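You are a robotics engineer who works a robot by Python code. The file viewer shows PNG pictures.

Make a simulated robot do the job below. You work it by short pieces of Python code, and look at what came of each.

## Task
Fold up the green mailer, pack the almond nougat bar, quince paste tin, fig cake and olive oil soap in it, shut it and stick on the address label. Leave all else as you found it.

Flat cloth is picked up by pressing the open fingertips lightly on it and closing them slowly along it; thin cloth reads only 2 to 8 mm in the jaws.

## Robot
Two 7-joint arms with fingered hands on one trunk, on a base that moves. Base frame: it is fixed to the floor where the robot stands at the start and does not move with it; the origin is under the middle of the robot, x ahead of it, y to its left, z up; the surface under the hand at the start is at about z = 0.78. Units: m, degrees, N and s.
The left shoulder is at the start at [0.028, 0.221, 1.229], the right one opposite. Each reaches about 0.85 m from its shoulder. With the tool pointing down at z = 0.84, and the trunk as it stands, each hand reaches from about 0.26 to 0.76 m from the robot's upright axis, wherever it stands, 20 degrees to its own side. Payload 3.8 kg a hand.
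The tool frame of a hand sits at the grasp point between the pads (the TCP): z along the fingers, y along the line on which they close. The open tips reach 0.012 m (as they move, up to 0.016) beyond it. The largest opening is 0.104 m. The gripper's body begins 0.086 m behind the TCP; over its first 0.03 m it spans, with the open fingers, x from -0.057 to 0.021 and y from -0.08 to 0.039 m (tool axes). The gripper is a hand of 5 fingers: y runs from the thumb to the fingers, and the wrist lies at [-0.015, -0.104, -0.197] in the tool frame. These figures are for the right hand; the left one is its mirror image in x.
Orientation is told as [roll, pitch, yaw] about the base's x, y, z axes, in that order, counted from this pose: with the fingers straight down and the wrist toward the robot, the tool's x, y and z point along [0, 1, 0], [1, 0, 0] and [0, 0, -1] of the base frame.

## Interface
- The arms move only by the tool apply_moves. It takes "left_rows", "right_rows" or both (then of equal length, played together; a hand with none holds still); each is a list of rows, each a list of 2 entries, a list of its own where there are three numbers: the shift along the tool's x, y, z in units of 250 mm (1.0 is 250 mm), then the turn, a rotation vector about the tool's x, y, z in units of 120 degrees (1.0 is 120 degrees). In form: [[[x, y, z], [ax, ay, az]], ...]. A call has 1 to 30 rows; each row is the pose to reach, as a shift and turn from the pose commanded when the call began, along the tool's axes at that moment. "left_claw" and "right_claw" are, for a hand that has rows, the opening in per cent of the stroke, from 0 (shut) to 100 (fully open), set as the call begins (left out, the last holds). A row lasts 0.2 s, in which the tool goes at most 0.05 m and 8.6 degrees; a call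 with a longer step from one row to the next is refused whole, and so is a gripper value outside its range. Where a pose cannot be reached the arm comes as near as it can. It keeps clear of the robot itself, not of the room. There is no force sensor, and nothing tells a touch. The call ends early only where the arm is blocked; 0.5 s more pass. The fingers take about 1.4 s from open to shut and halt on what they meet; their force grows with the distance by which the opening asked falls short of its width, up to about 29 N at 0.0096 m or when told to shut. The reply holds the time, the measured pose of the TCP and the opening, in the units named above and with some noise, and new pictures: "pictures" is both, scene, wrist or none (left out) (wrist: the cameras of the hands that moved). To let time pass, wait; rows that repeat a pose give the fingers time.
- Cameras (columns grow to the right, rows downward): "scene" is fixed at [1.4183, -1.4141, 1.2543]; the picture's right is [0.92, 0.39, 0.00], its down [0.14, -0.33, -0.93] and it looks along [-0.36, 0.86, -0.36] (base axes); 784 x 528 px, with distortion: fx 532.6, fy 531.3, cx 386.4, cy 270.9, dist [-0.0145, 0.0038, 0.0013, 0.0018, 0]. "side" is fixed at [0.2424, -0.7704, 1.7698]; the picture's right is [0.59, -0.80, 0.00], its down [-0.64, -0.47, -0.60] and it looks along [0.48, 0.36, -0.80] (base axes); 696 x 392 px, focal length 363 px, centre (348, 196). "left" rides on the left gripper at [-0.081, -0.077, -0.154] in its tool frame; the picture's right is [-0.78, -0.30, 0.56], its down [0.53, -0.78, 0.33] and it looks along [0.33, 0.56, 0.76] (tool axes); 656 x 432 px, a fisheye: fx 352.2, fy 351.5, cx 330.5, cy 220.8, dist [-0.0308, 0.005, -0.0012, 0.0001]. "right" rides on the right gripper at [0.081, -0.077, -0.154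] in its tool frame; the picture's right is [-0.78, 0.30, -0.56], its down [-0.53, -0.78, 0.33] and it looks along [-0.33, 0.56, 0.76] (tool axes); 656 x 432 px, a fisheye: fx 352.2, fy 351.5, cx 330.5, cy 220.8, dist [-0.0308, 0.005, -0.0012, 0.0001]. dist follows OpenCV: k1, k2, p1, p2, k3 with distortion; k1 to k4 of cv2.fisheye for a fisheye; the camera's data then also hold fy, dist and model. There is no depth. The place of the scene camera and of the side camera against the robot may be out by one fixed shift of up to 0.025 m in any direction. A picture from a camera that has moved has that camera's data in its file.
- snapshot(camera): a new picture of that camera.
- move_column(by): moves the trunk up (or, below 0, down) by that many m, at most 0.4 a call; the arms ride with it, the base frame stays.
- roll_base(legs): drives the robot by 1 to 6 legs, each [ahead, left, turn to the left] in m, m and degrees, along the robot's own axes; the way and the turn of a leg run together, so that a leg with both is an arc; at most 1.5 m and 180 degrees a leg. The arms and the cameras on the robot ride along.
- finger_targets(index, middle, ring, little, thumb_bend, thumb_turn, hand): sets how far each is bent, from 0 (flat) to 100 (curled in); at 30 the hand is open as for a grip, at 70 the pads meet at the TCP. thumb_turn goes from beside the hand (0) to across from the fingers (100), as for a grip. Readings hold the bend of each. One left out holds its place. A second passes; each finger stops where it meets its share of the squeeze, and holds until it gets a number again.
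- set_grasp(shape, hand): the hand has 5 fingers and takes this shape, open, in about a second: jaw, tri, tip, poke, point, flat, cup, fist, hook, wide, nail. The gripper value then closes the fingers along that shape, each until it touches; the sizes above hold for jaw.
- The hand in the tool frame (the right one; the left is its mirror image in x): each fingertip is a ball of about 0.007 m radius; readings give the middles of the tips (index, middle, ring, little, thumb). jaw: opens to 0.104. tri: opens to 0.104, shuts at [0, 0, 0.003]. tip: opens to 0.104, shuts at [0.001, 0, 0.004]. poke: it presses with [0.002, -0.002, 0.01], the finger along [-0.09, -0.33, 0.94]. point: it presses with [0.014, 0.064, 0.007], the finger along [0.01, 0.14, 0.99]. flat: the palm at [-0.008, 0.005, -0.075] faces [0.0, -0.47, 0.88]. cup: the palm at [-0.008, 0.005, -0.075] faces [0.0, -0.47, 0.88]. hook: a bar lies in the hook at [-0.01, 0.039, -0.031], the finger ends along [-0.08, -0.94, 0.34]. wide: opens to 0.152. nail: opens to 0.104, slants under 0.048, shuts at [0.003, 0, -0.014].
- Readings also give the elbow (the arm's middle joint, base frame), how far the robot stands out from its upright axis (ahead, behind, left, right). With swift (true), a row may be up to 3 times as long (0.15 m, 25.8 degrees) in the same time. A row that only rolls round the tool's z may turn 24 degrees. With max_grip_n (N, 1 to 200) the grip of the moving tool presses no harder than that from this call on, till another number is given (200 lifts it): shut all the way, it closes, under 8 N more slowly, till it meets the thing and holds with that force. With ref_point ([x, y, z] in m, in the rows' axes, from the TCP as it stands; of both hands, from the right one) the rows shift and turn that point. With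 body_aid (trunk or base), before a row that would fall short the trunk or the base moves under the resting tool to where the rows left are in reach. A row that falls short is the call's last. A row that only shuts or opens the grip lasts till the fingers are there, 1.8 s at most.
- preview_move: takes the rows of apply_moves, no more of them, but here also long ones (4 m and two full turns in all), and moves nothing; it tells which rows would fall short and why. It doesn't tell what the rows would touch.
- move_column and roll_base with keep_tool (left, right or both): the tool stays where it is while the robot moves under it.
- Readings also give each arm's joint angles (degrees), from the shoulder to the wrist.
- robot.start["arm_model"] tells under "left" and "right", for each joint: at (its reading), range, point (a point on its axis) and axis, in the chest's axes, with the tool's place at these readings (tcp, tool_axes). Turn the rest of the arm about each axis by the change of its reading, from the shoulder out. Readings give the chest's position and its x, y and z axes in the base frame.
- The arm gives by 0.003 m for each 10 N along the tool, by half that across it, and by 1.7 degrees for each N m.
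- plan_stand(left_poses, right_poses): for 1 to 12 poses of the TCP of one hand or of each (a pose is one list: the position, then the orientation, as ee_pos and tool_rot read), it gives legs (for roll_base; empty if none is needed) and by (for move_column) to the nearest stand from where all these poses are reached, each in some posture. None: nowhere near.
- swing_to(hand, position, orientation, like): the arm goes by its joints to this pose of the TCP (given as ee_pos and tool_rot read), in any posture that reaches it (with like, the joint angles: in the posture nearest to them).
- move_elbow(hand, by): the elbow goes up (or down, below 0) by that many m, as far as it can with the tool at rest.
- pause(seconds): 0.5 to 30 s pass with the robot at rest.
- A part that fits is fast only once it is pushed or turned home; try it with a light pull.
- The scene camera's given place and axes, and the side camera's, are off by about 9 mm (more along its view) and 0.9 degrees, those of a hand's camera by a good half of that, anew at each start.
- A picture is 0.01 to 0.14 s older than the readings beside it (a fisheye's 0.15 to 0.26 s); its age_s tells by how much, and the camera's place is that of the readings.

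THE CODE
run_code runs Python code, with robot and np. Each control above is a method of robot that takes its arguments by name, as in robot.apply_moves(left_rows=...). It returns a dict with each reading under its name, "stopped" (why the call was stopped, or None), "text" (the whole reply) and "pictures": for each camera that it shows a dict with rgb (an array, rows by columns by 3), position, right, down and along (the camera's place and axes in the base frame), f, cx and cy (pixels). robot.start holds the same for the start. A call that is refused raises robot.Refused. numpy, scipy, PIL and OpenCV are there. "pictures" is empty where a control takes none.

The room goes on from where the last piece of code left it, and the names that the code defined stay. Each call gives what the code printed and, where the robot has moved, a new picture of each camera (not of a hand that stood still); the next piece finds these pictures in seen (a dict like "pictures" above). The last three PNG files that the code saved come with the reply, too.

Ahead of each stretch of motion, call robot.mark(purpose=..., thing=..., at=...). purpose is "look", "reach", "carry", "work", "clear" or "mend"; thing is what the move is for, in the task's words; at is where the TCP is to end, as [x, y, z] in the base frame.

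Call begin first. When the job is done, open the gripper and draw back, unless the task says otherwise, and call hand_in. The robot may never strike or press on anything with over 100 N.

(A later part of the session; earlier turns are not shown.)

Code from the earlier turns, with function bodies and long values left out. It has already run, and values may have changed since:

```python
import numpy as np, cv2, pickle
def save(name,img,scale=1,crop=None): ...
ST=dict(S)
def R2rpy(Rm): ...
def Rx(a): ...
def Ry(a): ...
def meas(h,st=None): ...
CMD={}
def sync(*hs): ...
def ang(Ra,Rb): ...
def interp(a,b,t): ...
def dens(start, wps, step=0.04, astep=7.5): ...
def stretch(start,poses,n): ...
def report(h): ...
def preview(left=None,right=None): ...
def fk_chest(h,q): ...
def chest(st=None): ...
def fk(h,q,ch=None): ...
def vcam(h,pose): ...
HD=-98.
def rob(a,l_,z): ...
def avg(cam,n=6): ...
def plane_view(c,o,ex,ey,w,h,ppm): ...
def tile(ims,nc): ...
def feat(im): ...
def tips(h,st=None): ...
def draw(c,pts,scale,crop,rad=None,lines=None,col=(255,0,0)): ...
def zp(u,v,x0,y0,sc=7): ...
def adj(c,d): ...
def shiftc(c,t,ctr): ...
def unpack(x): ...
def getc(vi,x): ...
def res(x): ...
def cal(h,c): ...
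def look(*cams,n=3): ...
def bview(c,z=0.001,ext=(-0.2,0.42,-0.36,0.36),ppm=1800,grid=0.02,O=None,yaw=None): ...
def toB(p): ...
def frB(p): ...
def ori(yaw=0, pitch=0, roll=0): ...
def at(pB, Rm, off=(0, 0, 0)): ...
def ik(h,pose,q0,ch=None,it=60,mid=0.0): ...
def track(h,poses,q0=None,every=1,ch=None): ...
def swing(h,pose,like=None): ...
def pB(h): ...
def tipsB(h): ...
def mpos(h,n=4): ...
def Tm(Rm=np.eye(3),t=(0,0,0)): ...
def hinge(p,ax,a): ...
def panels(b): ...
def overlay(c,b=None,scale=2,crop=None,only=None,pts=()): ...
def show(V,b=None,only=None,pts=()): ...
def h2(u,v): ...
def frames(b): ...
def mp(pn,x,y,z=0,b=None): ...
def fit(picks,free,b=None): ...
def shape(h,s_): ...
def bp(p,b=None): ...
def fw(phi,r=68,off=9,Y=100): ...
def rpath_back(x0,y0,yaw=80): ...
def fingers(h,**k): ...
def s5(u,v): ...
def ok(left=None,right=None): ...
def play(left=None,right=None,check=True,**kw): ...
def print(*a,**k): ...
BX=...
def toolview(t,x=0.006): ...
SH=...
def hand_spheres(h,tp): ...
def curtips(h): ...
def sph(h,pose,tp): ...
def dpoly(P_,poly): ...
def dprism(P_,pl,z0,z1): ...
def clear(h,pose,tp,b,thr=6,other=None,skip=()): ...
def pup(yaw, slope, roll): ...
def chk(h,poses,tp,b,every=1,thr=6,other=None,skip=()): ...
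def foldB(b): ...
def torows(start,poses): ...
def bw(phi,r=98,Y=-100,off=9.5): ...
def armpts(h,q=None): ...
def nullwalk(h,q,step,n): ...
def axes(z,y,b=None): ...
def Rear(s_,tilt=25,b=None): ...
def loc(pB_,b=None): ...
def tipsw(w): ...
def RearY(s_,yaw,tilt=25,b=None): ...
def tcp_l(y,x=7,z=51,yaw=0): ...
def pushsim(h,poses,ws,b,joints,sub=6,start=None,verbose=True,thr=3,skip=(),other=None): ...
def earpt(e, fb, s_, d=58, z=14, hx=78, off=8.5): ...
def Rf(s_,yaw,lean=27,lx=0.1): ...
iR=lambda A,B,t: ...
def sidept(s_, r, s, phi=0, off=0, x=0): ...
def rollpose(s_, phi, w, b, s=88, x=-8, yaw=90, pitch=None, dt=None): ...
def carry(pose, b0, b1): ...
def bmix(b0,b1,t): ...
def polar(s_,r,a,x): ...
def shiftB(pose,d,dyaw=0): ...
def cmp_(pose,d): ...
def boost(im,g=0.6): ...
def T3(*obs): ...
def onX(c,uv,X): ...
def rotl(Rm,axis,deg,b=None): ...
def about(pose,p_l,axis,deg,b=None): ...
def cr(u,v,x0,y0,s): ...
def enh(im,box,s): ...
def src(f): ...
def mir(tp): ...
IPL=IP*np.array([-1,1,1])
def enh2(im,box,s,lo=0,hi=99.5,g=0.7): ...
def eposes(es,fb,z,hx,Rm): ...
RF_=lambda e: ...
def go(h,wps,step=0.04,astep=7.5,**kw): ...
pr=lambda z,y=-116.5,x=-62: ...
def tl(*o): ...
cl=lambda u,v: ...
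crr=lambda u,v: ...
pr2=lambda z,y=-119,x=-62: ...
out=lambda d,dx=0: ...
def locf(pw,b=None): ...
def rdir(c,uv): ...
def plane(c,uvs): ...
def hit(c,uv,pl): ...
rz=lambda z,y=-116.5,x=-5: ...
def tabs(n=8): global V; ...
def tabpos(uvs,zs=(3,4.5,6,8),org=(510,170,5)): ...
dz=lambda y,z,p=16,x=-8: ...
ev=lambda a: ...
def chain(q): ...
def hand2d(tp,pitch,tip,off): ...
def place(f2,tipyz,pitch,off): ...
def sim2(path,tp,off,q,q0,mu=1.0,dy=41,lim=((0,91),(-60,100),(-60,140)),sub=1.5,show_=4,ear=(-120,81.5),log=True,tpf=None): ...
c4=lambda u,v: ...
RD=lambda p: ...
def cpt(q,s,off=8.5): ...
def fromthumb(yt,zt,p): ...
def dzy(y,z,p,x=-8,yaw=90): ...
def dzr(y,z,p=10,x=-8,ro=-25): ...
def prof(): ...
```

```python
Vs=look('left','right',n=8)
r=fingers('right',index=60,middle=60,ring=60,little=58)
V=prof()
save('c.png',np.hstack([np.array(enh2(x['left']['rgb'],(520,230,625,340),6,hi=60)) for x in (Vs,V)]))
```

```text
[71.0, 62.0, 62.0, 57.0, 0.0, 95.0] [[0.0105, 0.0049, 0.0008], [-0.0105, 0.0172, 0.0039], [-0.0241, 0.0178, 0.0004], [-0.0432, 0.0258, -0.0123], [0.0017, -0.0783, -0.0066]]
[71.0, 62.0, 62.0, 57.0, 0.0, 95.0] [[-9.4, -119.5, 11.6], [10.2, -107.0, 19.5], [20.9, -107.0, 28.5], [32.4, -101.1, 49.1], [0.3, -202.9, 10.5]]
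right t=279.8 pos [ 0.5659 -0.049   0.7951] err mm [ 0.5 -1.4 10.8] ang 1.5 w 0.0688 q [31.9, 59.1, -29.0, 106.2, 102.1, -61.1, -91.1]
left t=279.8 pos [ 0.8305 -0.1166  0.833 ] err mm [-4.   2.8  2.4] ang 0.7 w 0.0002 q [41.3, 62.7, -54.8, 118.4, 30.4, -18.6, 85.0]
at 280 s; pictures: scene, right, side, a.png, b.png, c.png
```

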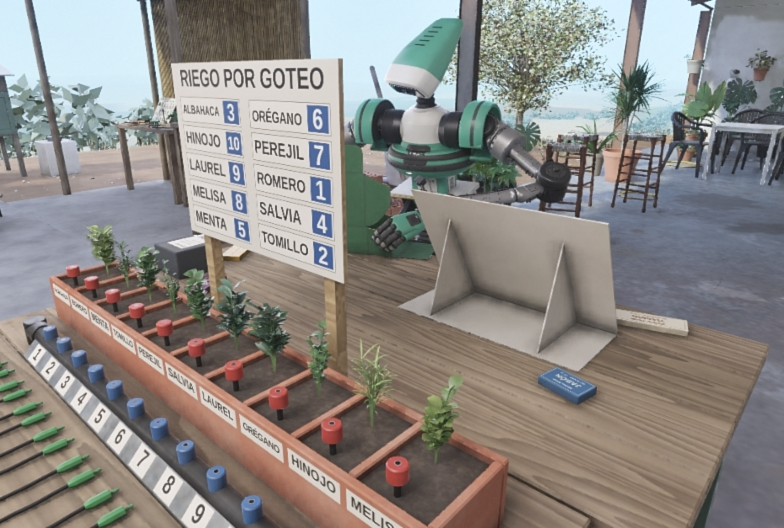

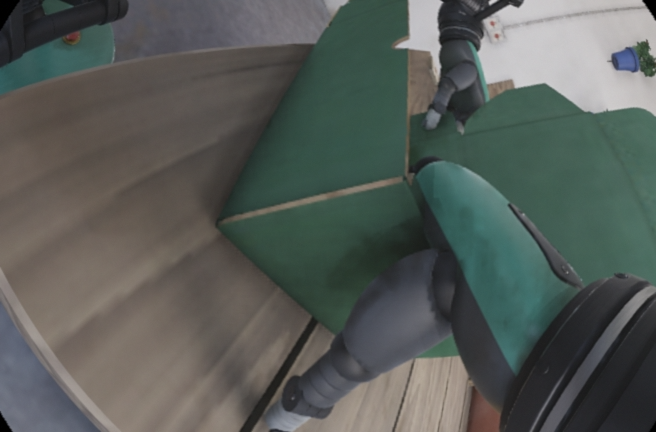

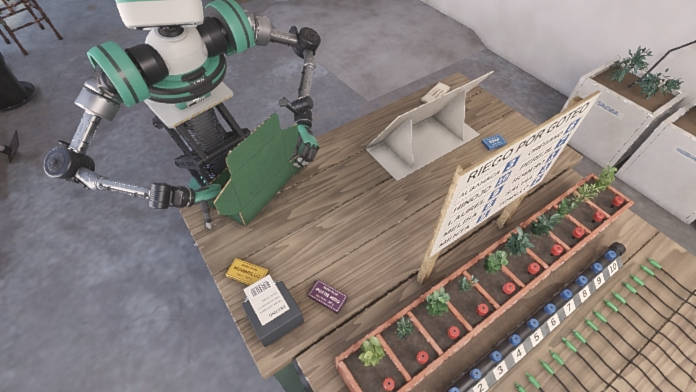

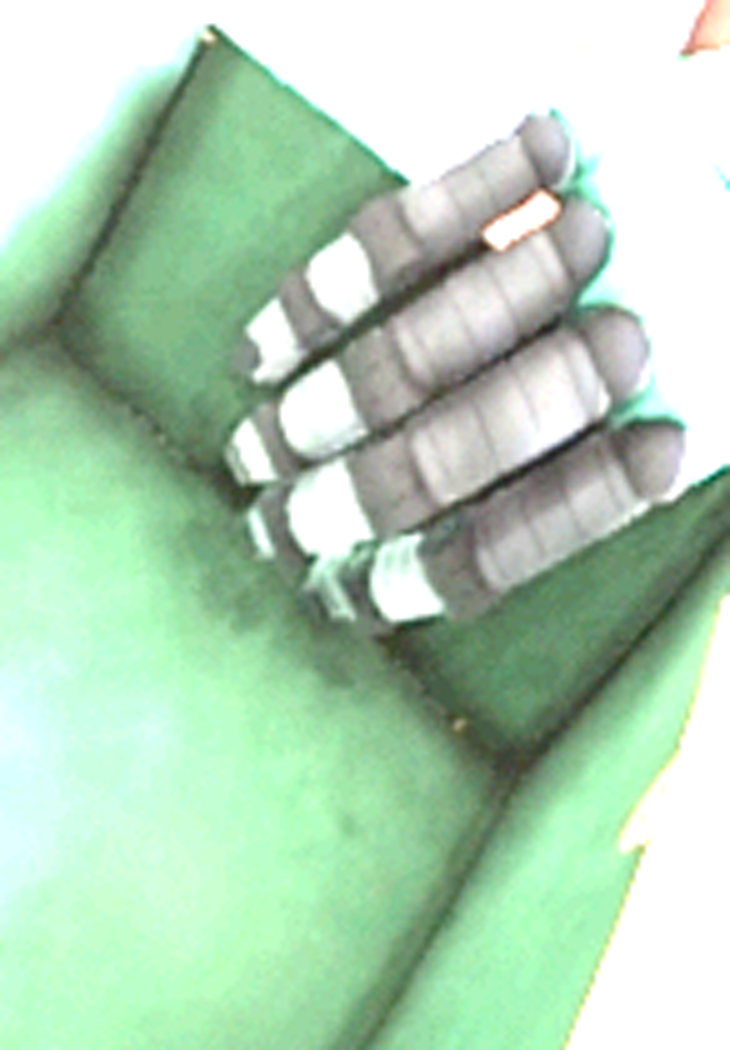

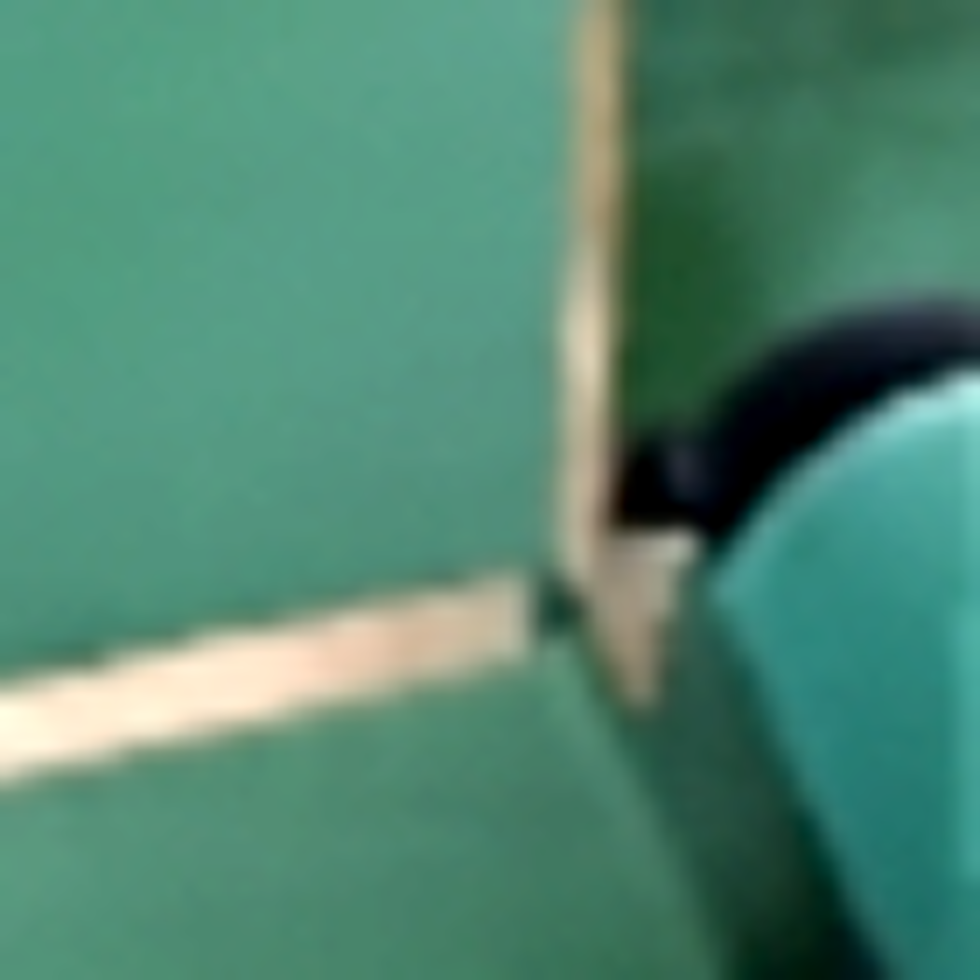

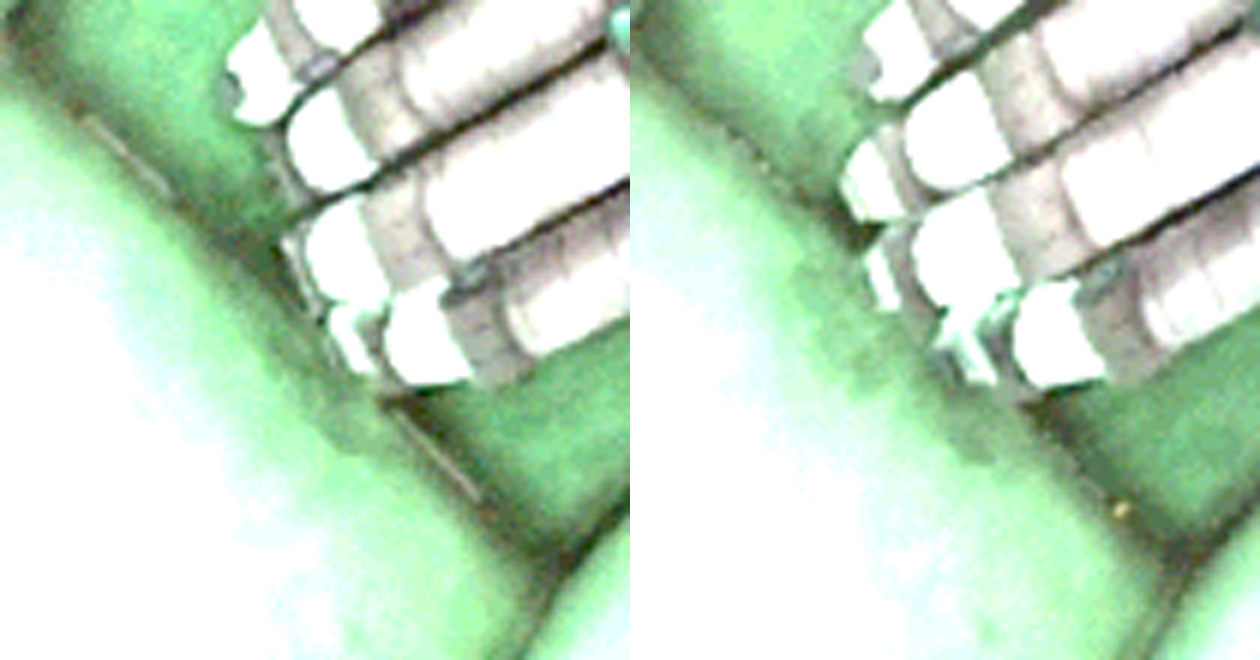

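```python
W=[dzr(-111,10,10,-4,-25),dzr(-108,17,10,-4,-25),dzr(-100,24,9,-4,-25)]
robot.mark(purpose='clear',thing='green mailer: right inner panel',at=[float(v) for v in W[-1][0]])
r=go('right',W,0.005,astep=4)
V=prof()
```

```text
right t=281.7 pos [ 0.5768 -0.0476  0.8068] err mm [-1.7  1.5 -0.7] ang 0.4 w 0.084 q [33.8, 59.6, -30.4, 108.3, 102.0, -60.7, -88.2]
[60.0, 60.0, 60.0, 57.0, 0.0, 95.0] [[-7.6, -93.0, 24.5], [9.7, -94.2, 31.7], [22.7, -94.3, 42.0], [31.4, -90.2, 60.7], [-0.7, -192.0, 22.0]]
right t=281.7 pos [ 0.5768 -0.0476  0.8068] err mm [-1.7  1.5 -0.7] ang 0.4 w 0.084 q [33.8, 59.6, -30.4, 108.3, 102.0, -60.7, -88.2]
left t=281.7 pos [ 0.8326 -0.1194  0.8327] err mm [-1.9 -0.   2.1] ang 0.4 w 0.0002 q [41.4, 63.2, -54.8, 118.5, 30.6, -18.5, 84.9]
at 282 s; pictures: scene, right, side, a.png, b.png
```

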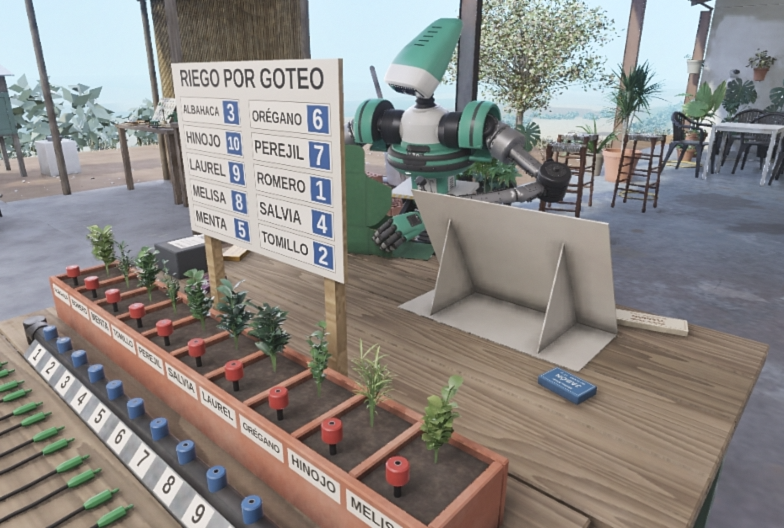

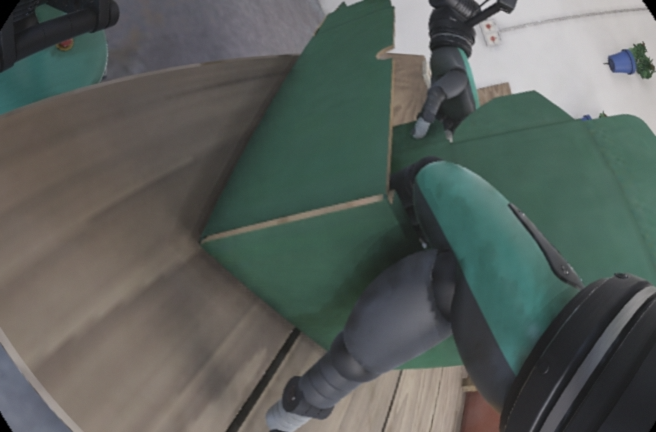

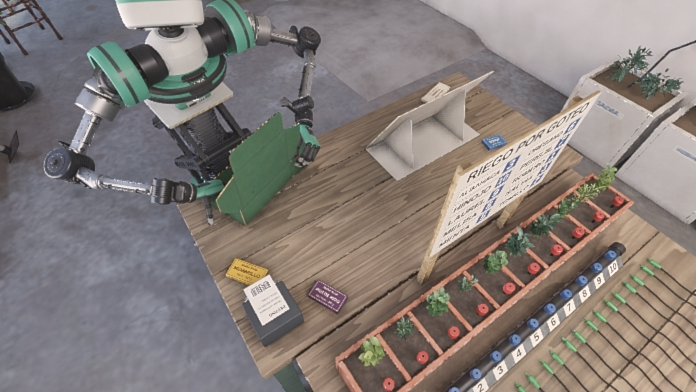

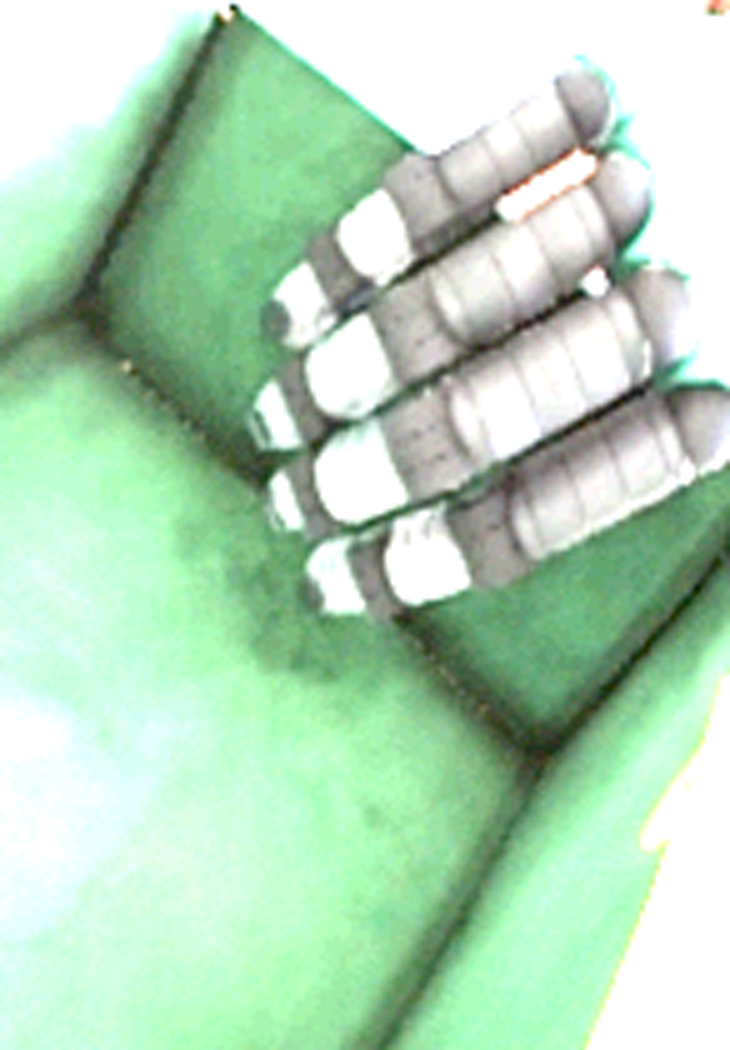

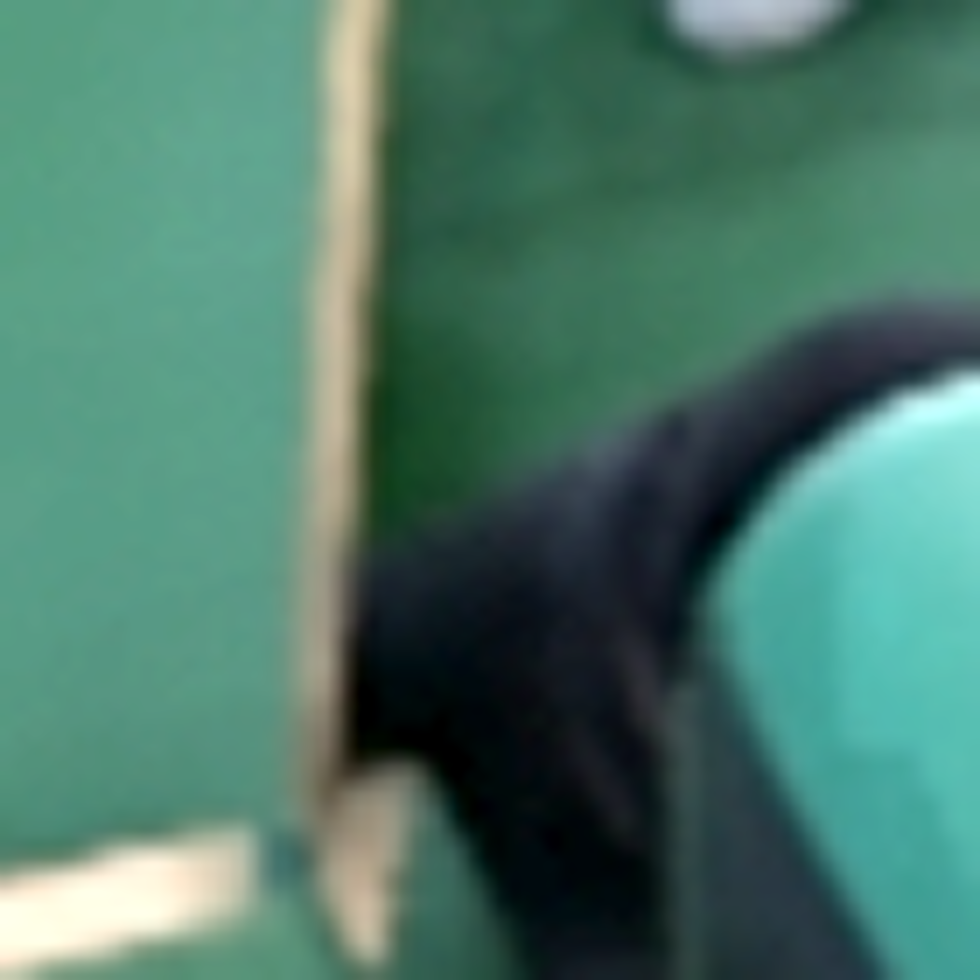

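```python
BX.update(sR=90,iR=180,eFR=90,eBR=90,F=91)
print(list(frames(BX).keys()))
for k,p in panels(dict(BX,F=0,Bk=0,sR=0,iR=0,eFR=0,eBR=0,sL=0)).items(): print(k,np.round([loc(q)[:2] for q in p]).astype(int).tolist())
V=look('side','left','right',n=8)
show(V,dict(BX,x=-57,y=-67,yaw=12.5))
```

```text
['base', 'F', 'Bk', 'lid', 'tuck', 'eFL', 'eBL', 'sL', 'iL', 'dL', 'eFR', 'eBR', 'sR', 'iR', 'dR']
base [[-79, -122], [-79, 122], [79, 122], [79, -122]]
F [[-79, -120], [-163, -120], [-163, -10], [-153, 0], [-163, 10], [-163, 120], [-79, 120]]
Bk [[79, -120], [162, -120], [162, 120], [79, 120]]
lid [[162, -112], [317, -112], [317, 112], [162, 112]]
tuck [[317, -109], [378, -107], [394, -92], [394, 92], [378, 107], [317, 109]]
eFL [[-83, 120], [-83, 196], [-147, 196], [-159, 172], [-161, 120]]
eBL [[83, 120], [83, 196], [146, 196], [157, 172], [159, 120]]
sL [[-80, 123], [-80, 208], [80, 208], [80, 123]]
iL [[-76, 215], [-74, 296], [74, 296], [76, 215]]
dL [[164, 112], [168, 133], [183, 156], [225, 186], [284, 186], [309, 112]]
eFR [[-83, -120], [-83, -196], [-147, -196], [-159, -172], [-161, -120]]
eBR [[83, -120], [83, -196], [146, -196], [157, -172], [159, -120]]
sR [[-80, -123], [-80, -208], [80, -208], [80, -123]]
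iR [[-76, -215], [-74, -296], [74, -296], [76, -215]]
dR [[164, -112], [168, -133], [183, -156], [225, -186], [284, -186], [309, -112]]
at 282 s; pictures: a.png, b.png, c.png
```

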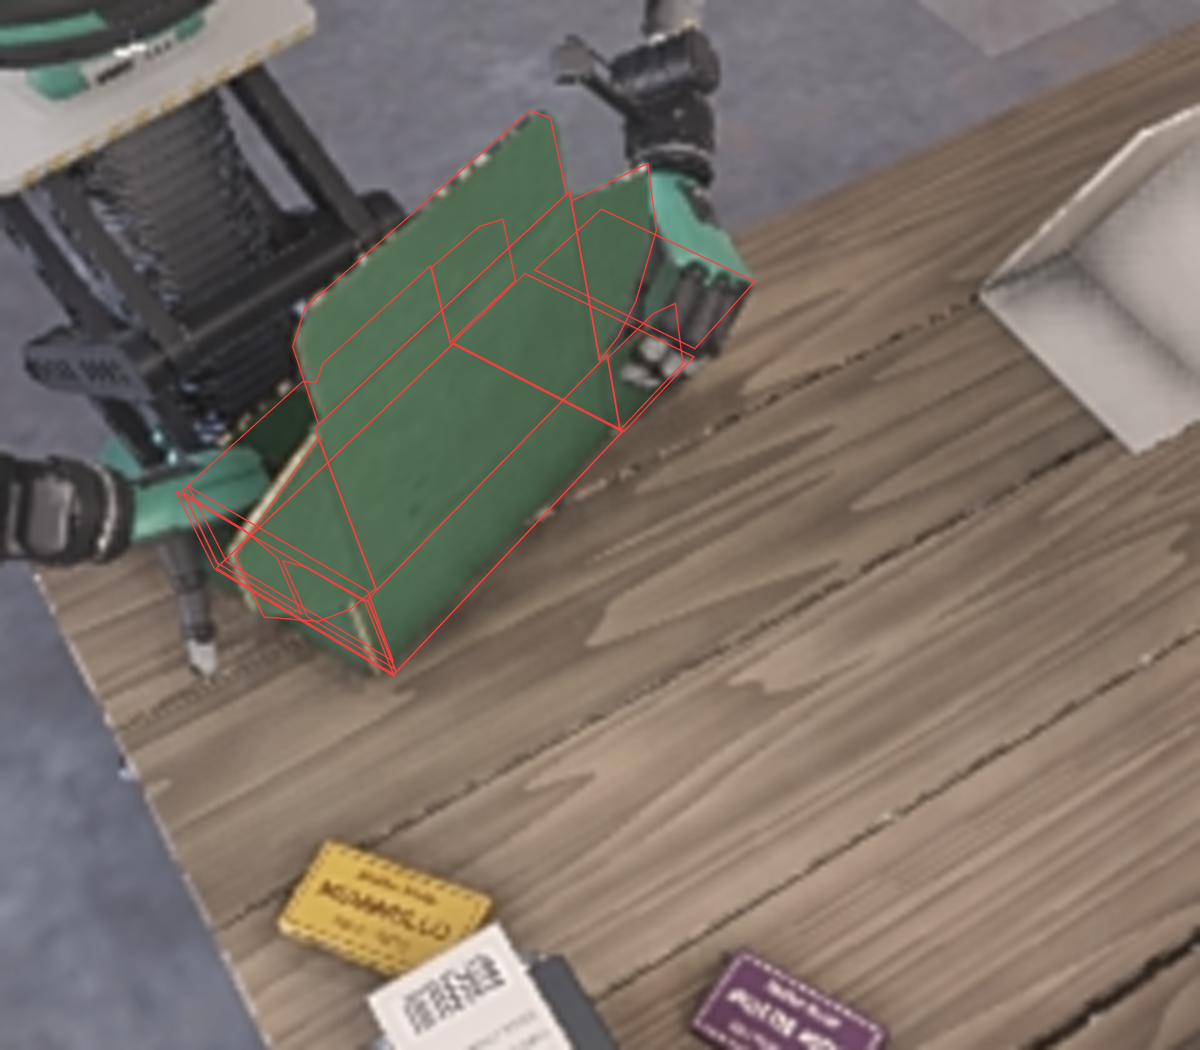

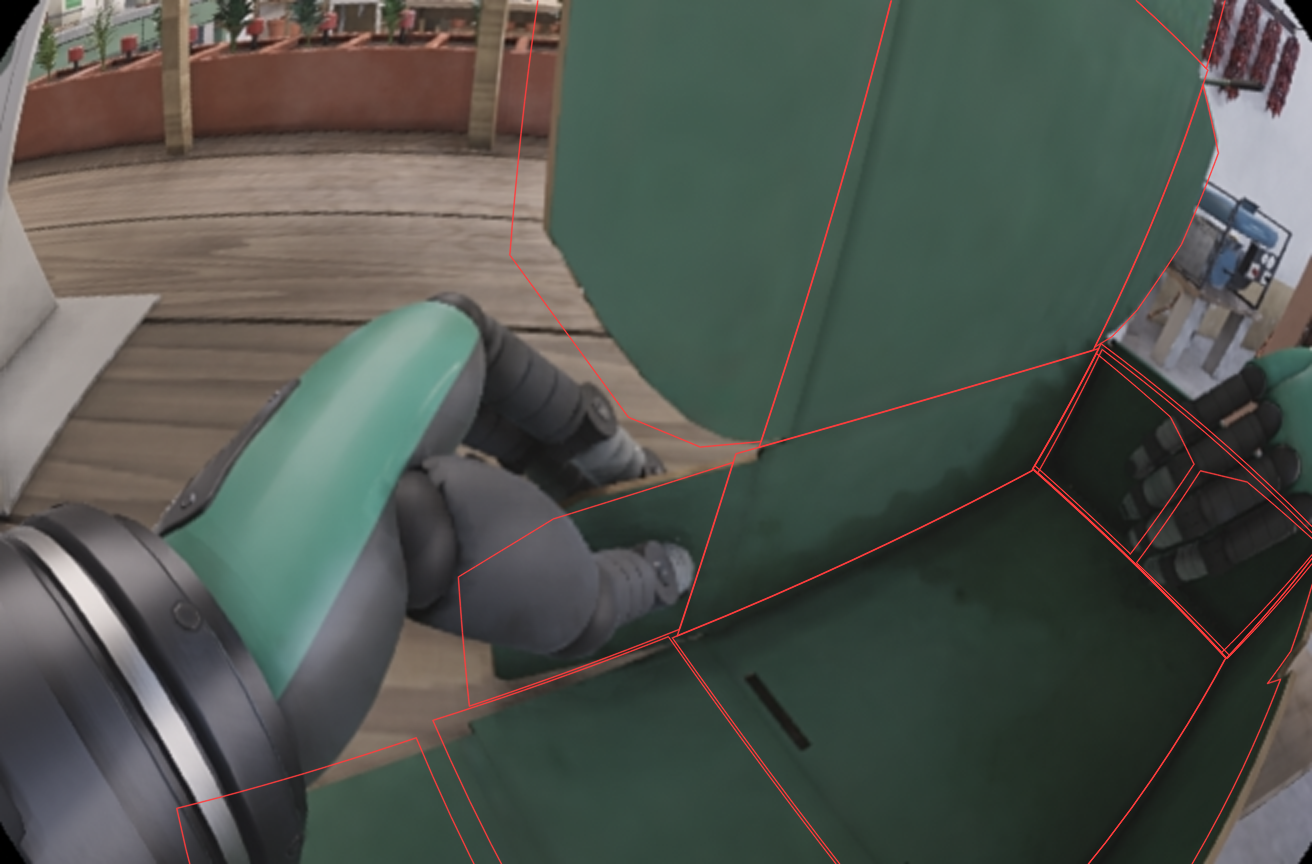

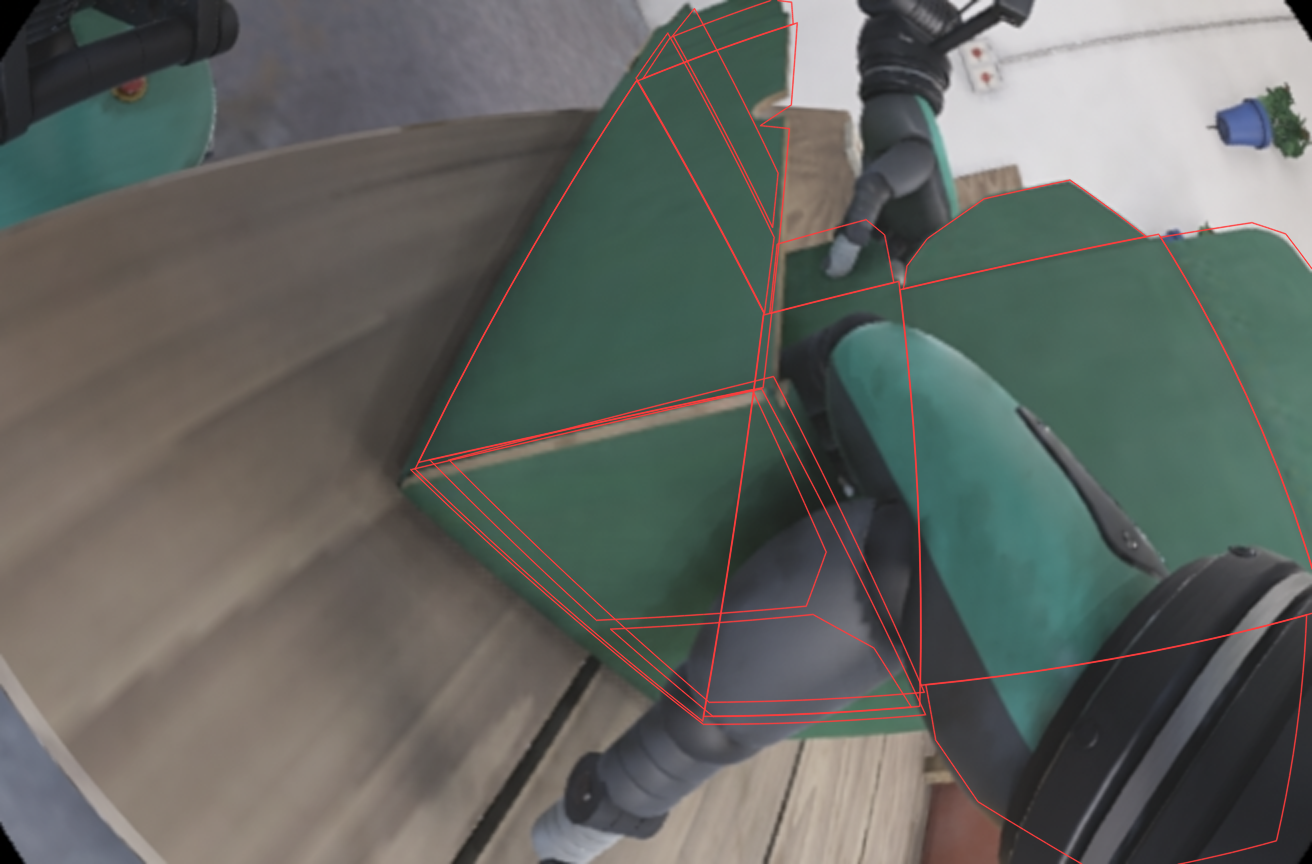

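```python
R_=V['right']; L_=V['left']; S_=V['side']
picks=[(L_,h2(750,678),'base',(58.5,115.5)),(L_,h2(806,747),'base',(26.5,115.5)),(L_,h2(470,727),'sL',(80,208)),(L_,h2(547,232),'dL',(225,186)),
(R_,h2(402,484),'base',(-80,-125)),(R_,h2(755,112),'F',(-153,0)),(R_,h2(1072,181),'dL',(284,186)),(R_,h2(985,199),'dL',(225,186)),
(S_,s5(378,672),'base',(80,-124)),(S_,s5(352,602),'sR',(80,-208)),(S_,s5(228,553),'dR',(284,-186)),(S_,s5(644,167),'dL',(284,186))]
b=fit(picks,['x','y','yaw','Bk','F'],dict(BX,x=-57,y=-69,yaw=12))
print(b)
show(V,b)
```

```text
{'x': -60.6, 'y': -74.6, 'yaw': 12.5, 'Bk': 88.4, 'F': 89.3} res [ -2.9   0.5  -3.4   2.1  -5.7  -0.2   0.4  10.4 -10.7   0.5  -3.3   0.6   0.3   2.4   0.1   1.7   0.3   1.7  -0.3   0.6  -0.4   2.3  -0.4   0.5]
{'x': -60.6, 'y': -74.6, 'yaw': 12.5, 'z': 2, 'pitch': 0, 'roll': 0, 'F': 89.3, 'Bk': 88.4, 'lid': 0, 'tuck': 0, 'eFL': 0, 'eFR': 90, 'eBL': 0, 'eBR': 90, 'sL': 0.4, 'sR': 90, 'iL': 0, 'iR': 180, 'dL': 0, 'dR': 0}
at 282 s; pictures: a.png, b.png, c.png
```

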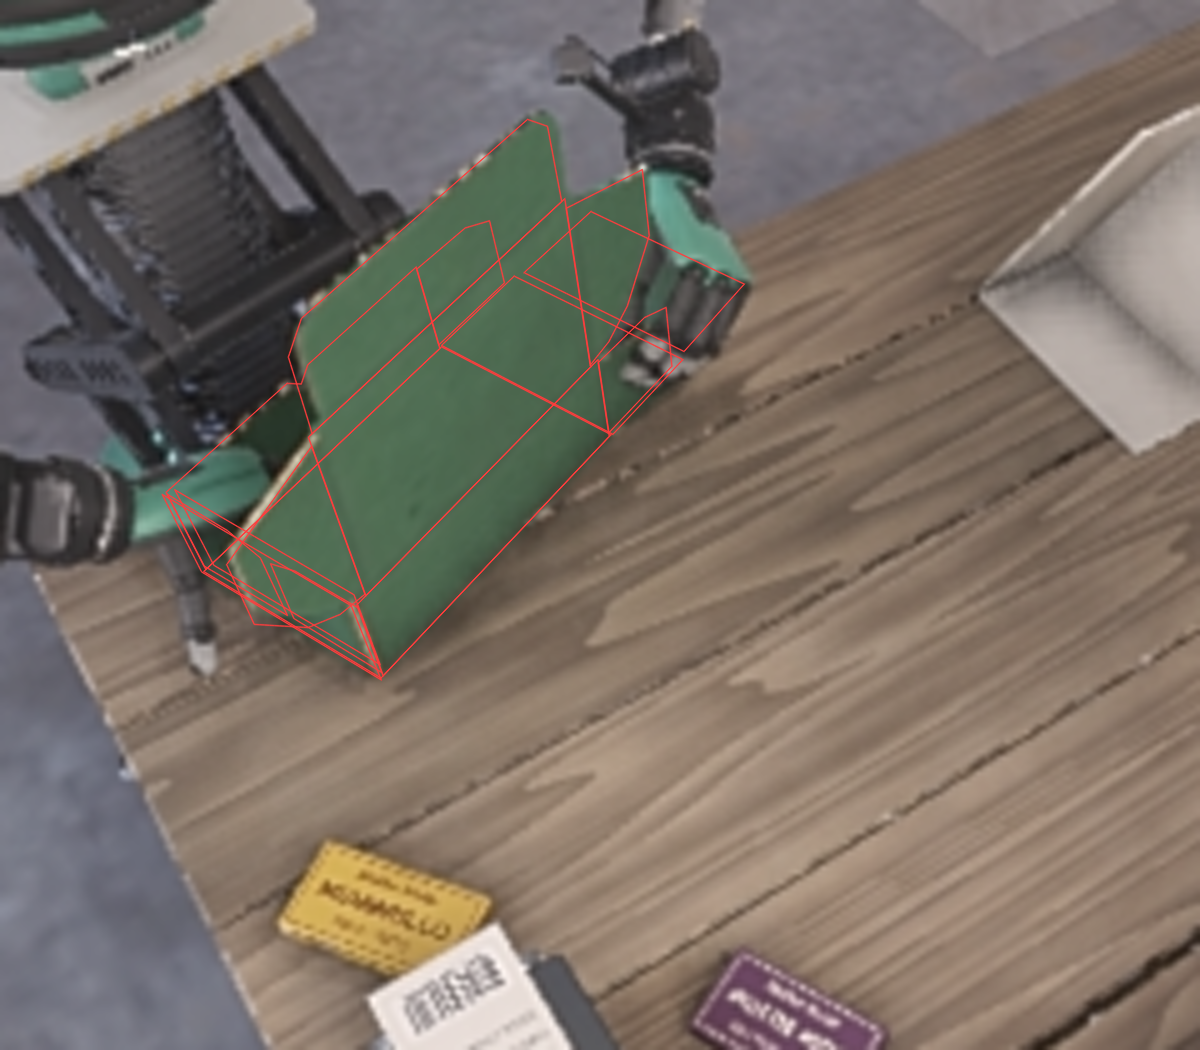

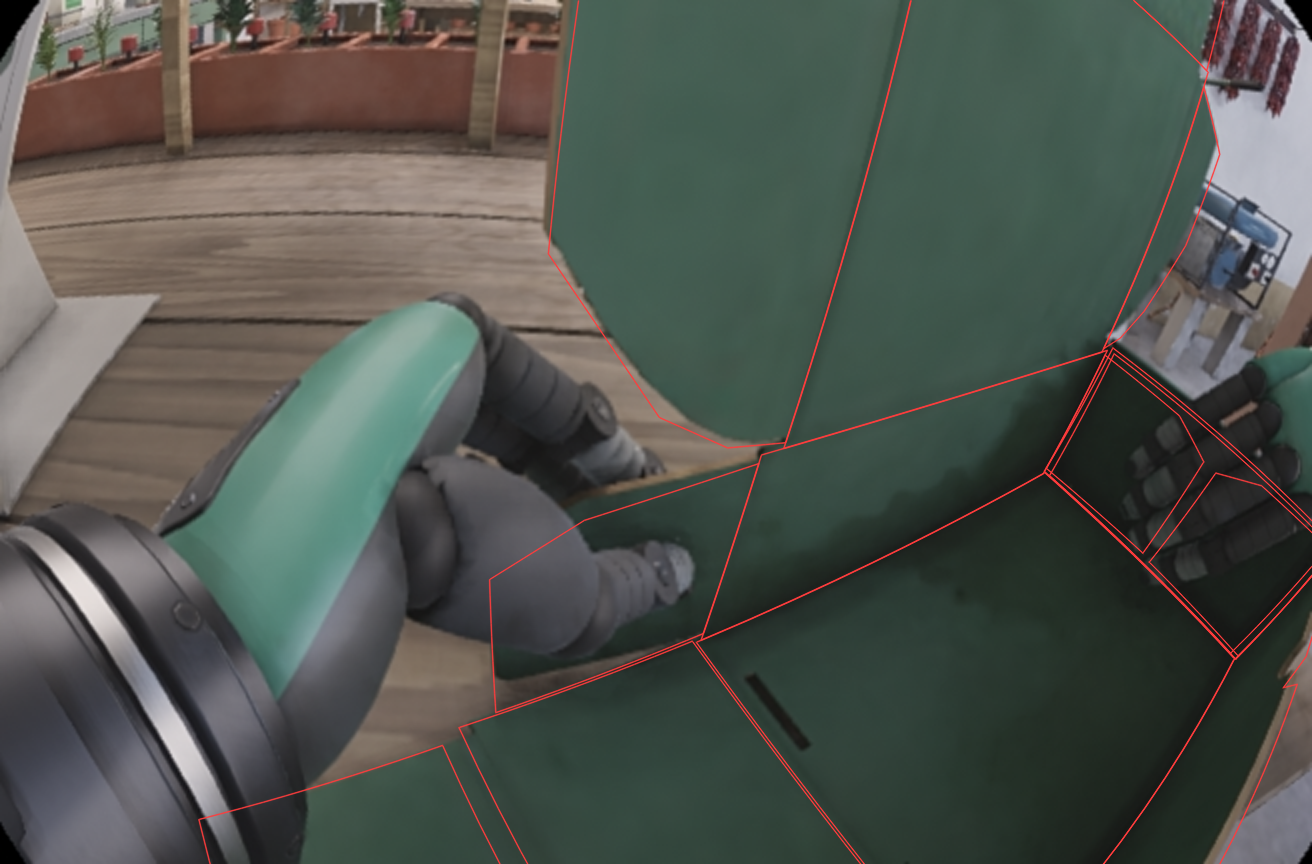

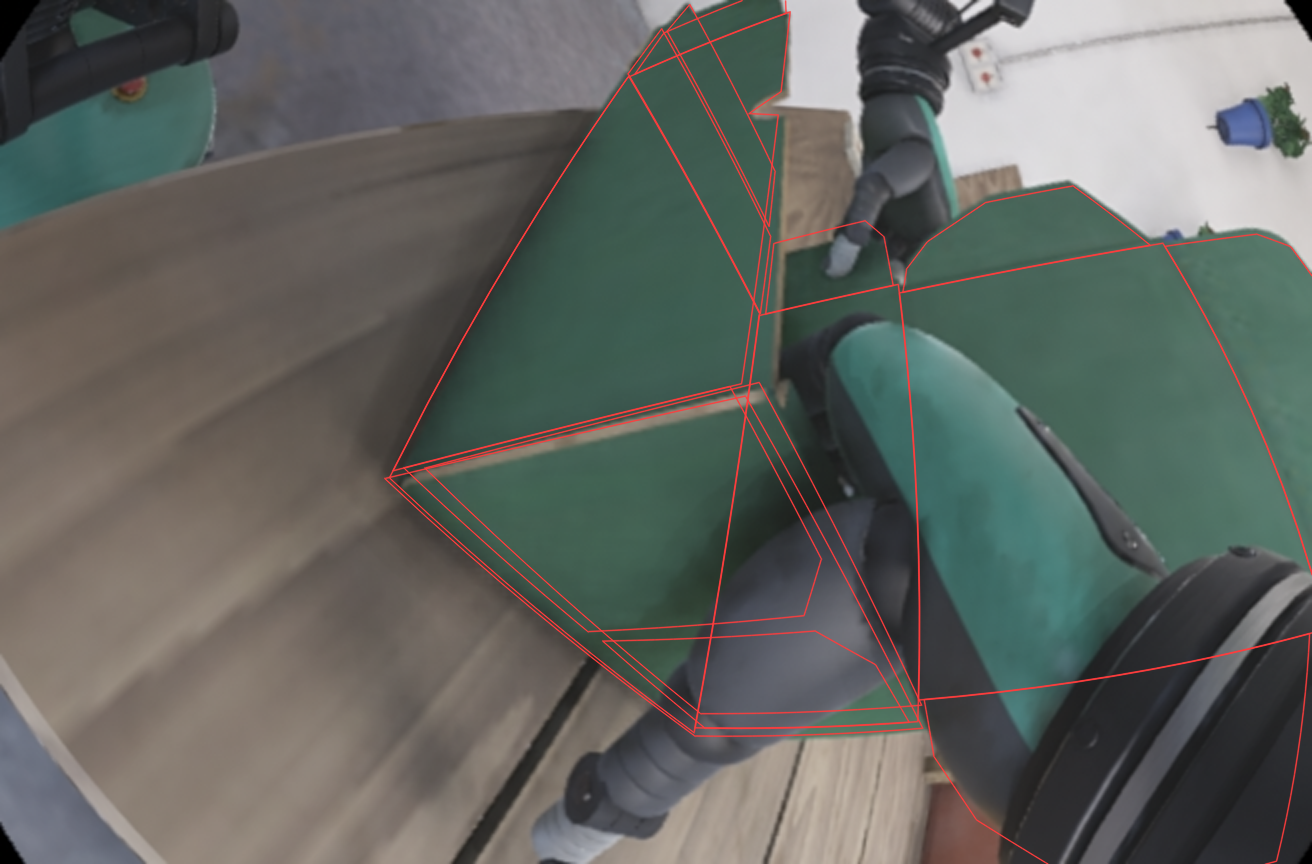

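```python
Bold=dict(BX)
BX.update(x=-59,y=-73.5,yaw=12.5,Bk=89.3,F=90.5)
print(src(eposes)); print(src(earpt)); print(src(RF_)); print(src(at)); print(list(HD.keys()) if isinstance(HD,dict) else type(HD)); print(SH.keys() if isinstance(SH,dict) else SH)
print([np.round(loc(t),1) for t in tipsB('right')]); print([np.round(loc(t),1) for t in tipsB('left')])
MF60=np.array([-0.011,0.0195,0.004])
def hold(y,z,p=3,x=-5,ro=4): 
    return about(at(bp([x,y,z]),ori(BX['yaw']+90,p),MF60),[x,y,z],[0,1,0],ro)
HW=dens(CMD['right'],[hold(-82,22),hold(-80,12),hold(-80,3)],0.012,6)
preview(right=HW)
tpr=curtips('right')
chk('right',HW,tpr,BX,thr=5,skip=('base',))
L0=CMD['left']
back=(L0[0]-L0[1][:,2]*0.088+np.array([0,0,0.004]),L0[1])
RB=Rf(1,35,32,-.15)
def ipl(p,Rm): return at(bp(p),Rm,IPL)
EB=[ipl([112,205,55],RB),ipl([104,184,30],RB)]+eposes([-8,10,30,50,70,90,110,125,138],1,28,84,RB)
print([np.round(loc(toB(p[0]+p[1]@IPL)*1000),0) for p in EB])
Ps=dens(L0,[back]+EB,0.03)
preview(left=Ps); track('left',Ps,every=3)
chk('left',dens(back,EB,0.02),'point',BX,thr=4,skip=('eBL',))
```

```text
es  e     L5 e NULL NULL NULL fb 1 58 hx   NULL Rm   L3 Rm  e  L4 Rm IPL   L2    e       e   
  np NULL|self e  fb d np NULL|self e  * - off np NULL|self e  * + * s_ 120 d np NULL|self e  * + off np NULL|self e  * + * z  
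 NULL 1 78 14 NULL e 0  * 138 / - 14 6 NULL e 0  * 138 / + 0.16 0.06 NULL e 0  * 138 / -  
  NULL np NULL|self pB float  1000 /  Rm np NULL|self off float  @ - Rm  
<class 'float'>
dict_keys(['jaw', 'wide', 'shut', 'flat', 'j76', 'j50', 'point'])
[array([-14.2, -83.3,  24.5]), array([  3. , -85.4,  31.7]), array([ 16. , -86.2,  42. ]), array([ 24.9, -82.6,  60.7]), array([ -12.5, -182.5,   22. ])]
[array([ 87.2, 137.1,  57.8]), array([ 88.3, 147.6,  44.3]), array([ 90.5, 162.6,  33.4]), array([ 96.6, 179.7,  30.3]), array([ 75.4, 143. ,  51.3])]
right 5 {'thumb1/sR': 2, 'middleT/table': 3}
right 6 {'middleT/table': -6, 'indexT/table': -4, 'ringT/table': -3, 'thumb1/sR': -2, 'palm/iR': 0, 'thumbT/table': 1, 'palm/sR': 2, 'middle2/table': 2, 'thumb1/iR': 3, 'index2/table': 3, 'ring2/table': 4}
[array([112., 205.,  55.]), array([104., 184.,  30.]), array([100., 176.,  28.]), array([ 82., 179.,  28.]), array([ 62., 174.,  28.]), array([ 45., 164.,  28.]), array([ 32., 148.,  28.]), array([ 26., 129.,  28.]), array([ 27., 108.,  28.]), array([32., 94., 28.]), array([39., 83., 28.])]
0 [ 43  68 -56 120  34 -17  84] err 0.0000 elbow [-381.  481.  219.] wrist [-144.  259.  160.]
3 [ 54  81 -62 124  56 -11  72] err 0.0000 elbow [-408.  505.  282.] wrist [-155.  309.  206.]
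6 [ 63  81 -73 119  94 -17  21] err 0.0001 elbow [-402.  504.  283.] wrist [-141.  327.  187.]
9 [ 61  76 -76 117  85 -18  23] err 0.0001 elbow [-386.  497.  266.] wrist [-140.  308.  155.]
12 [ 58  79 -77 125  65 -16  42] err 0.0001 elbow [-401.  502.  272.] wrist [-179.  289.  153.]
15 [ 51  74 -72 131  38 -24  66] err 0.0000 elbow [-389.  493.  246.] wrist [-204.  237.  153.]
18 [ 52  63 -71 127  36 -30  68] err 0.0000 elbow [-355.  468.  212.] wrist [-182.  195.  153.]
at 282 s; pictures: scene, side
```

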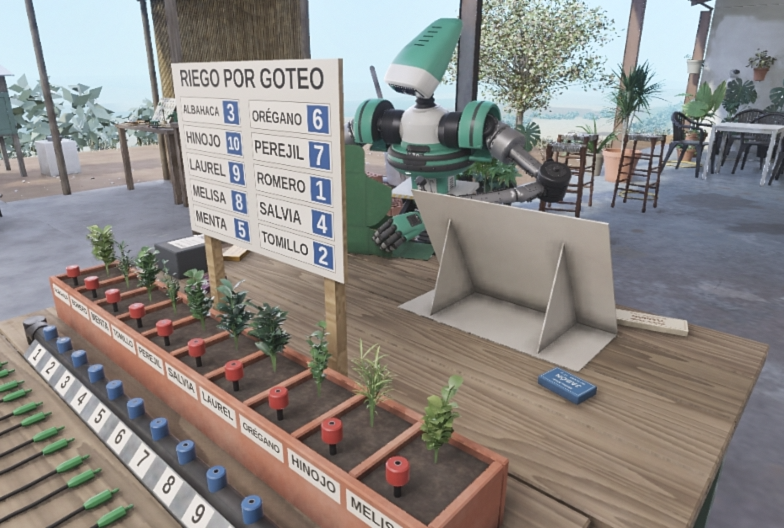

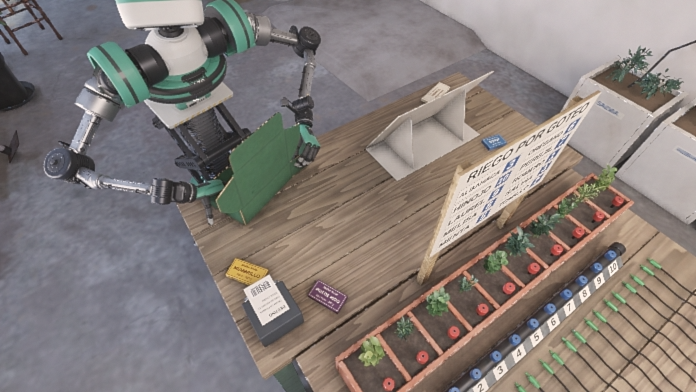

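```python
HW=[hold(-85,22),hold(-84,12),hold(-84,3.5)]
robot.mark(purpose='reach',thing='green mailer: hold it down by its floor',at=[float(v) for v in HW[-1][0]])
r=go('right',HW,0.012,astep=7)
print(ST['right_bend'],[np.round(loc(t),1).tolist() for t in tipsB('right')])
robot.mark(purpose='clear',thing='green mailer: back-left ear',at=[float(v) for v in back[0]])
up=(L0[0]+np.array([0,0,0.002]),L0[1])
r=play(left=[up,up]+dens(up,[back],0.025),lc=30)
r=shape('left','point')
V=look('side','left','right')
show(V,BX)
```

```text
right t=283.6 pos [ 0.5776 -0.04    0.7934] err mm [0.8 0.6 7.2] ang 0.5 w 0.0836 q [53.7, 45.9, -43.0, 89.5, 98.1, -88.3, -70.9]
[61.0, 62.0, 60.0, 57.0, 0.0, 95.0] [[-21.9, -82.6, 11.1], [-6.1, -83.6, 12.3], [11.3, -83.2, 13.6], [27.6, -77.7, 25.4], [-17.8, -181.4, 16.8]]
left t=286.2 pos [ 0.901  -0.1166  0.8886] err mm [-0.8 -1.9 -2.4] ang 0.2 w 0.0299 q [52.4, 80.9, -60.8, 124.1, 54.9, -11.5, 72.8]
point [26.0, 98.0, 96.0, 97.0, 100.0, 63.0] [[-0.0142, 0.0668, -0.0014], [0.0099, -0.0068, -0.0555], [0.0241, -0.0097, -0.0566], [0.0378, -0.0098, -0.0612], [-0.0182, 0.0326, -0.0266]]
at 288 s; pictures: scene, right, left, side, a.png, b.png, c.png
```

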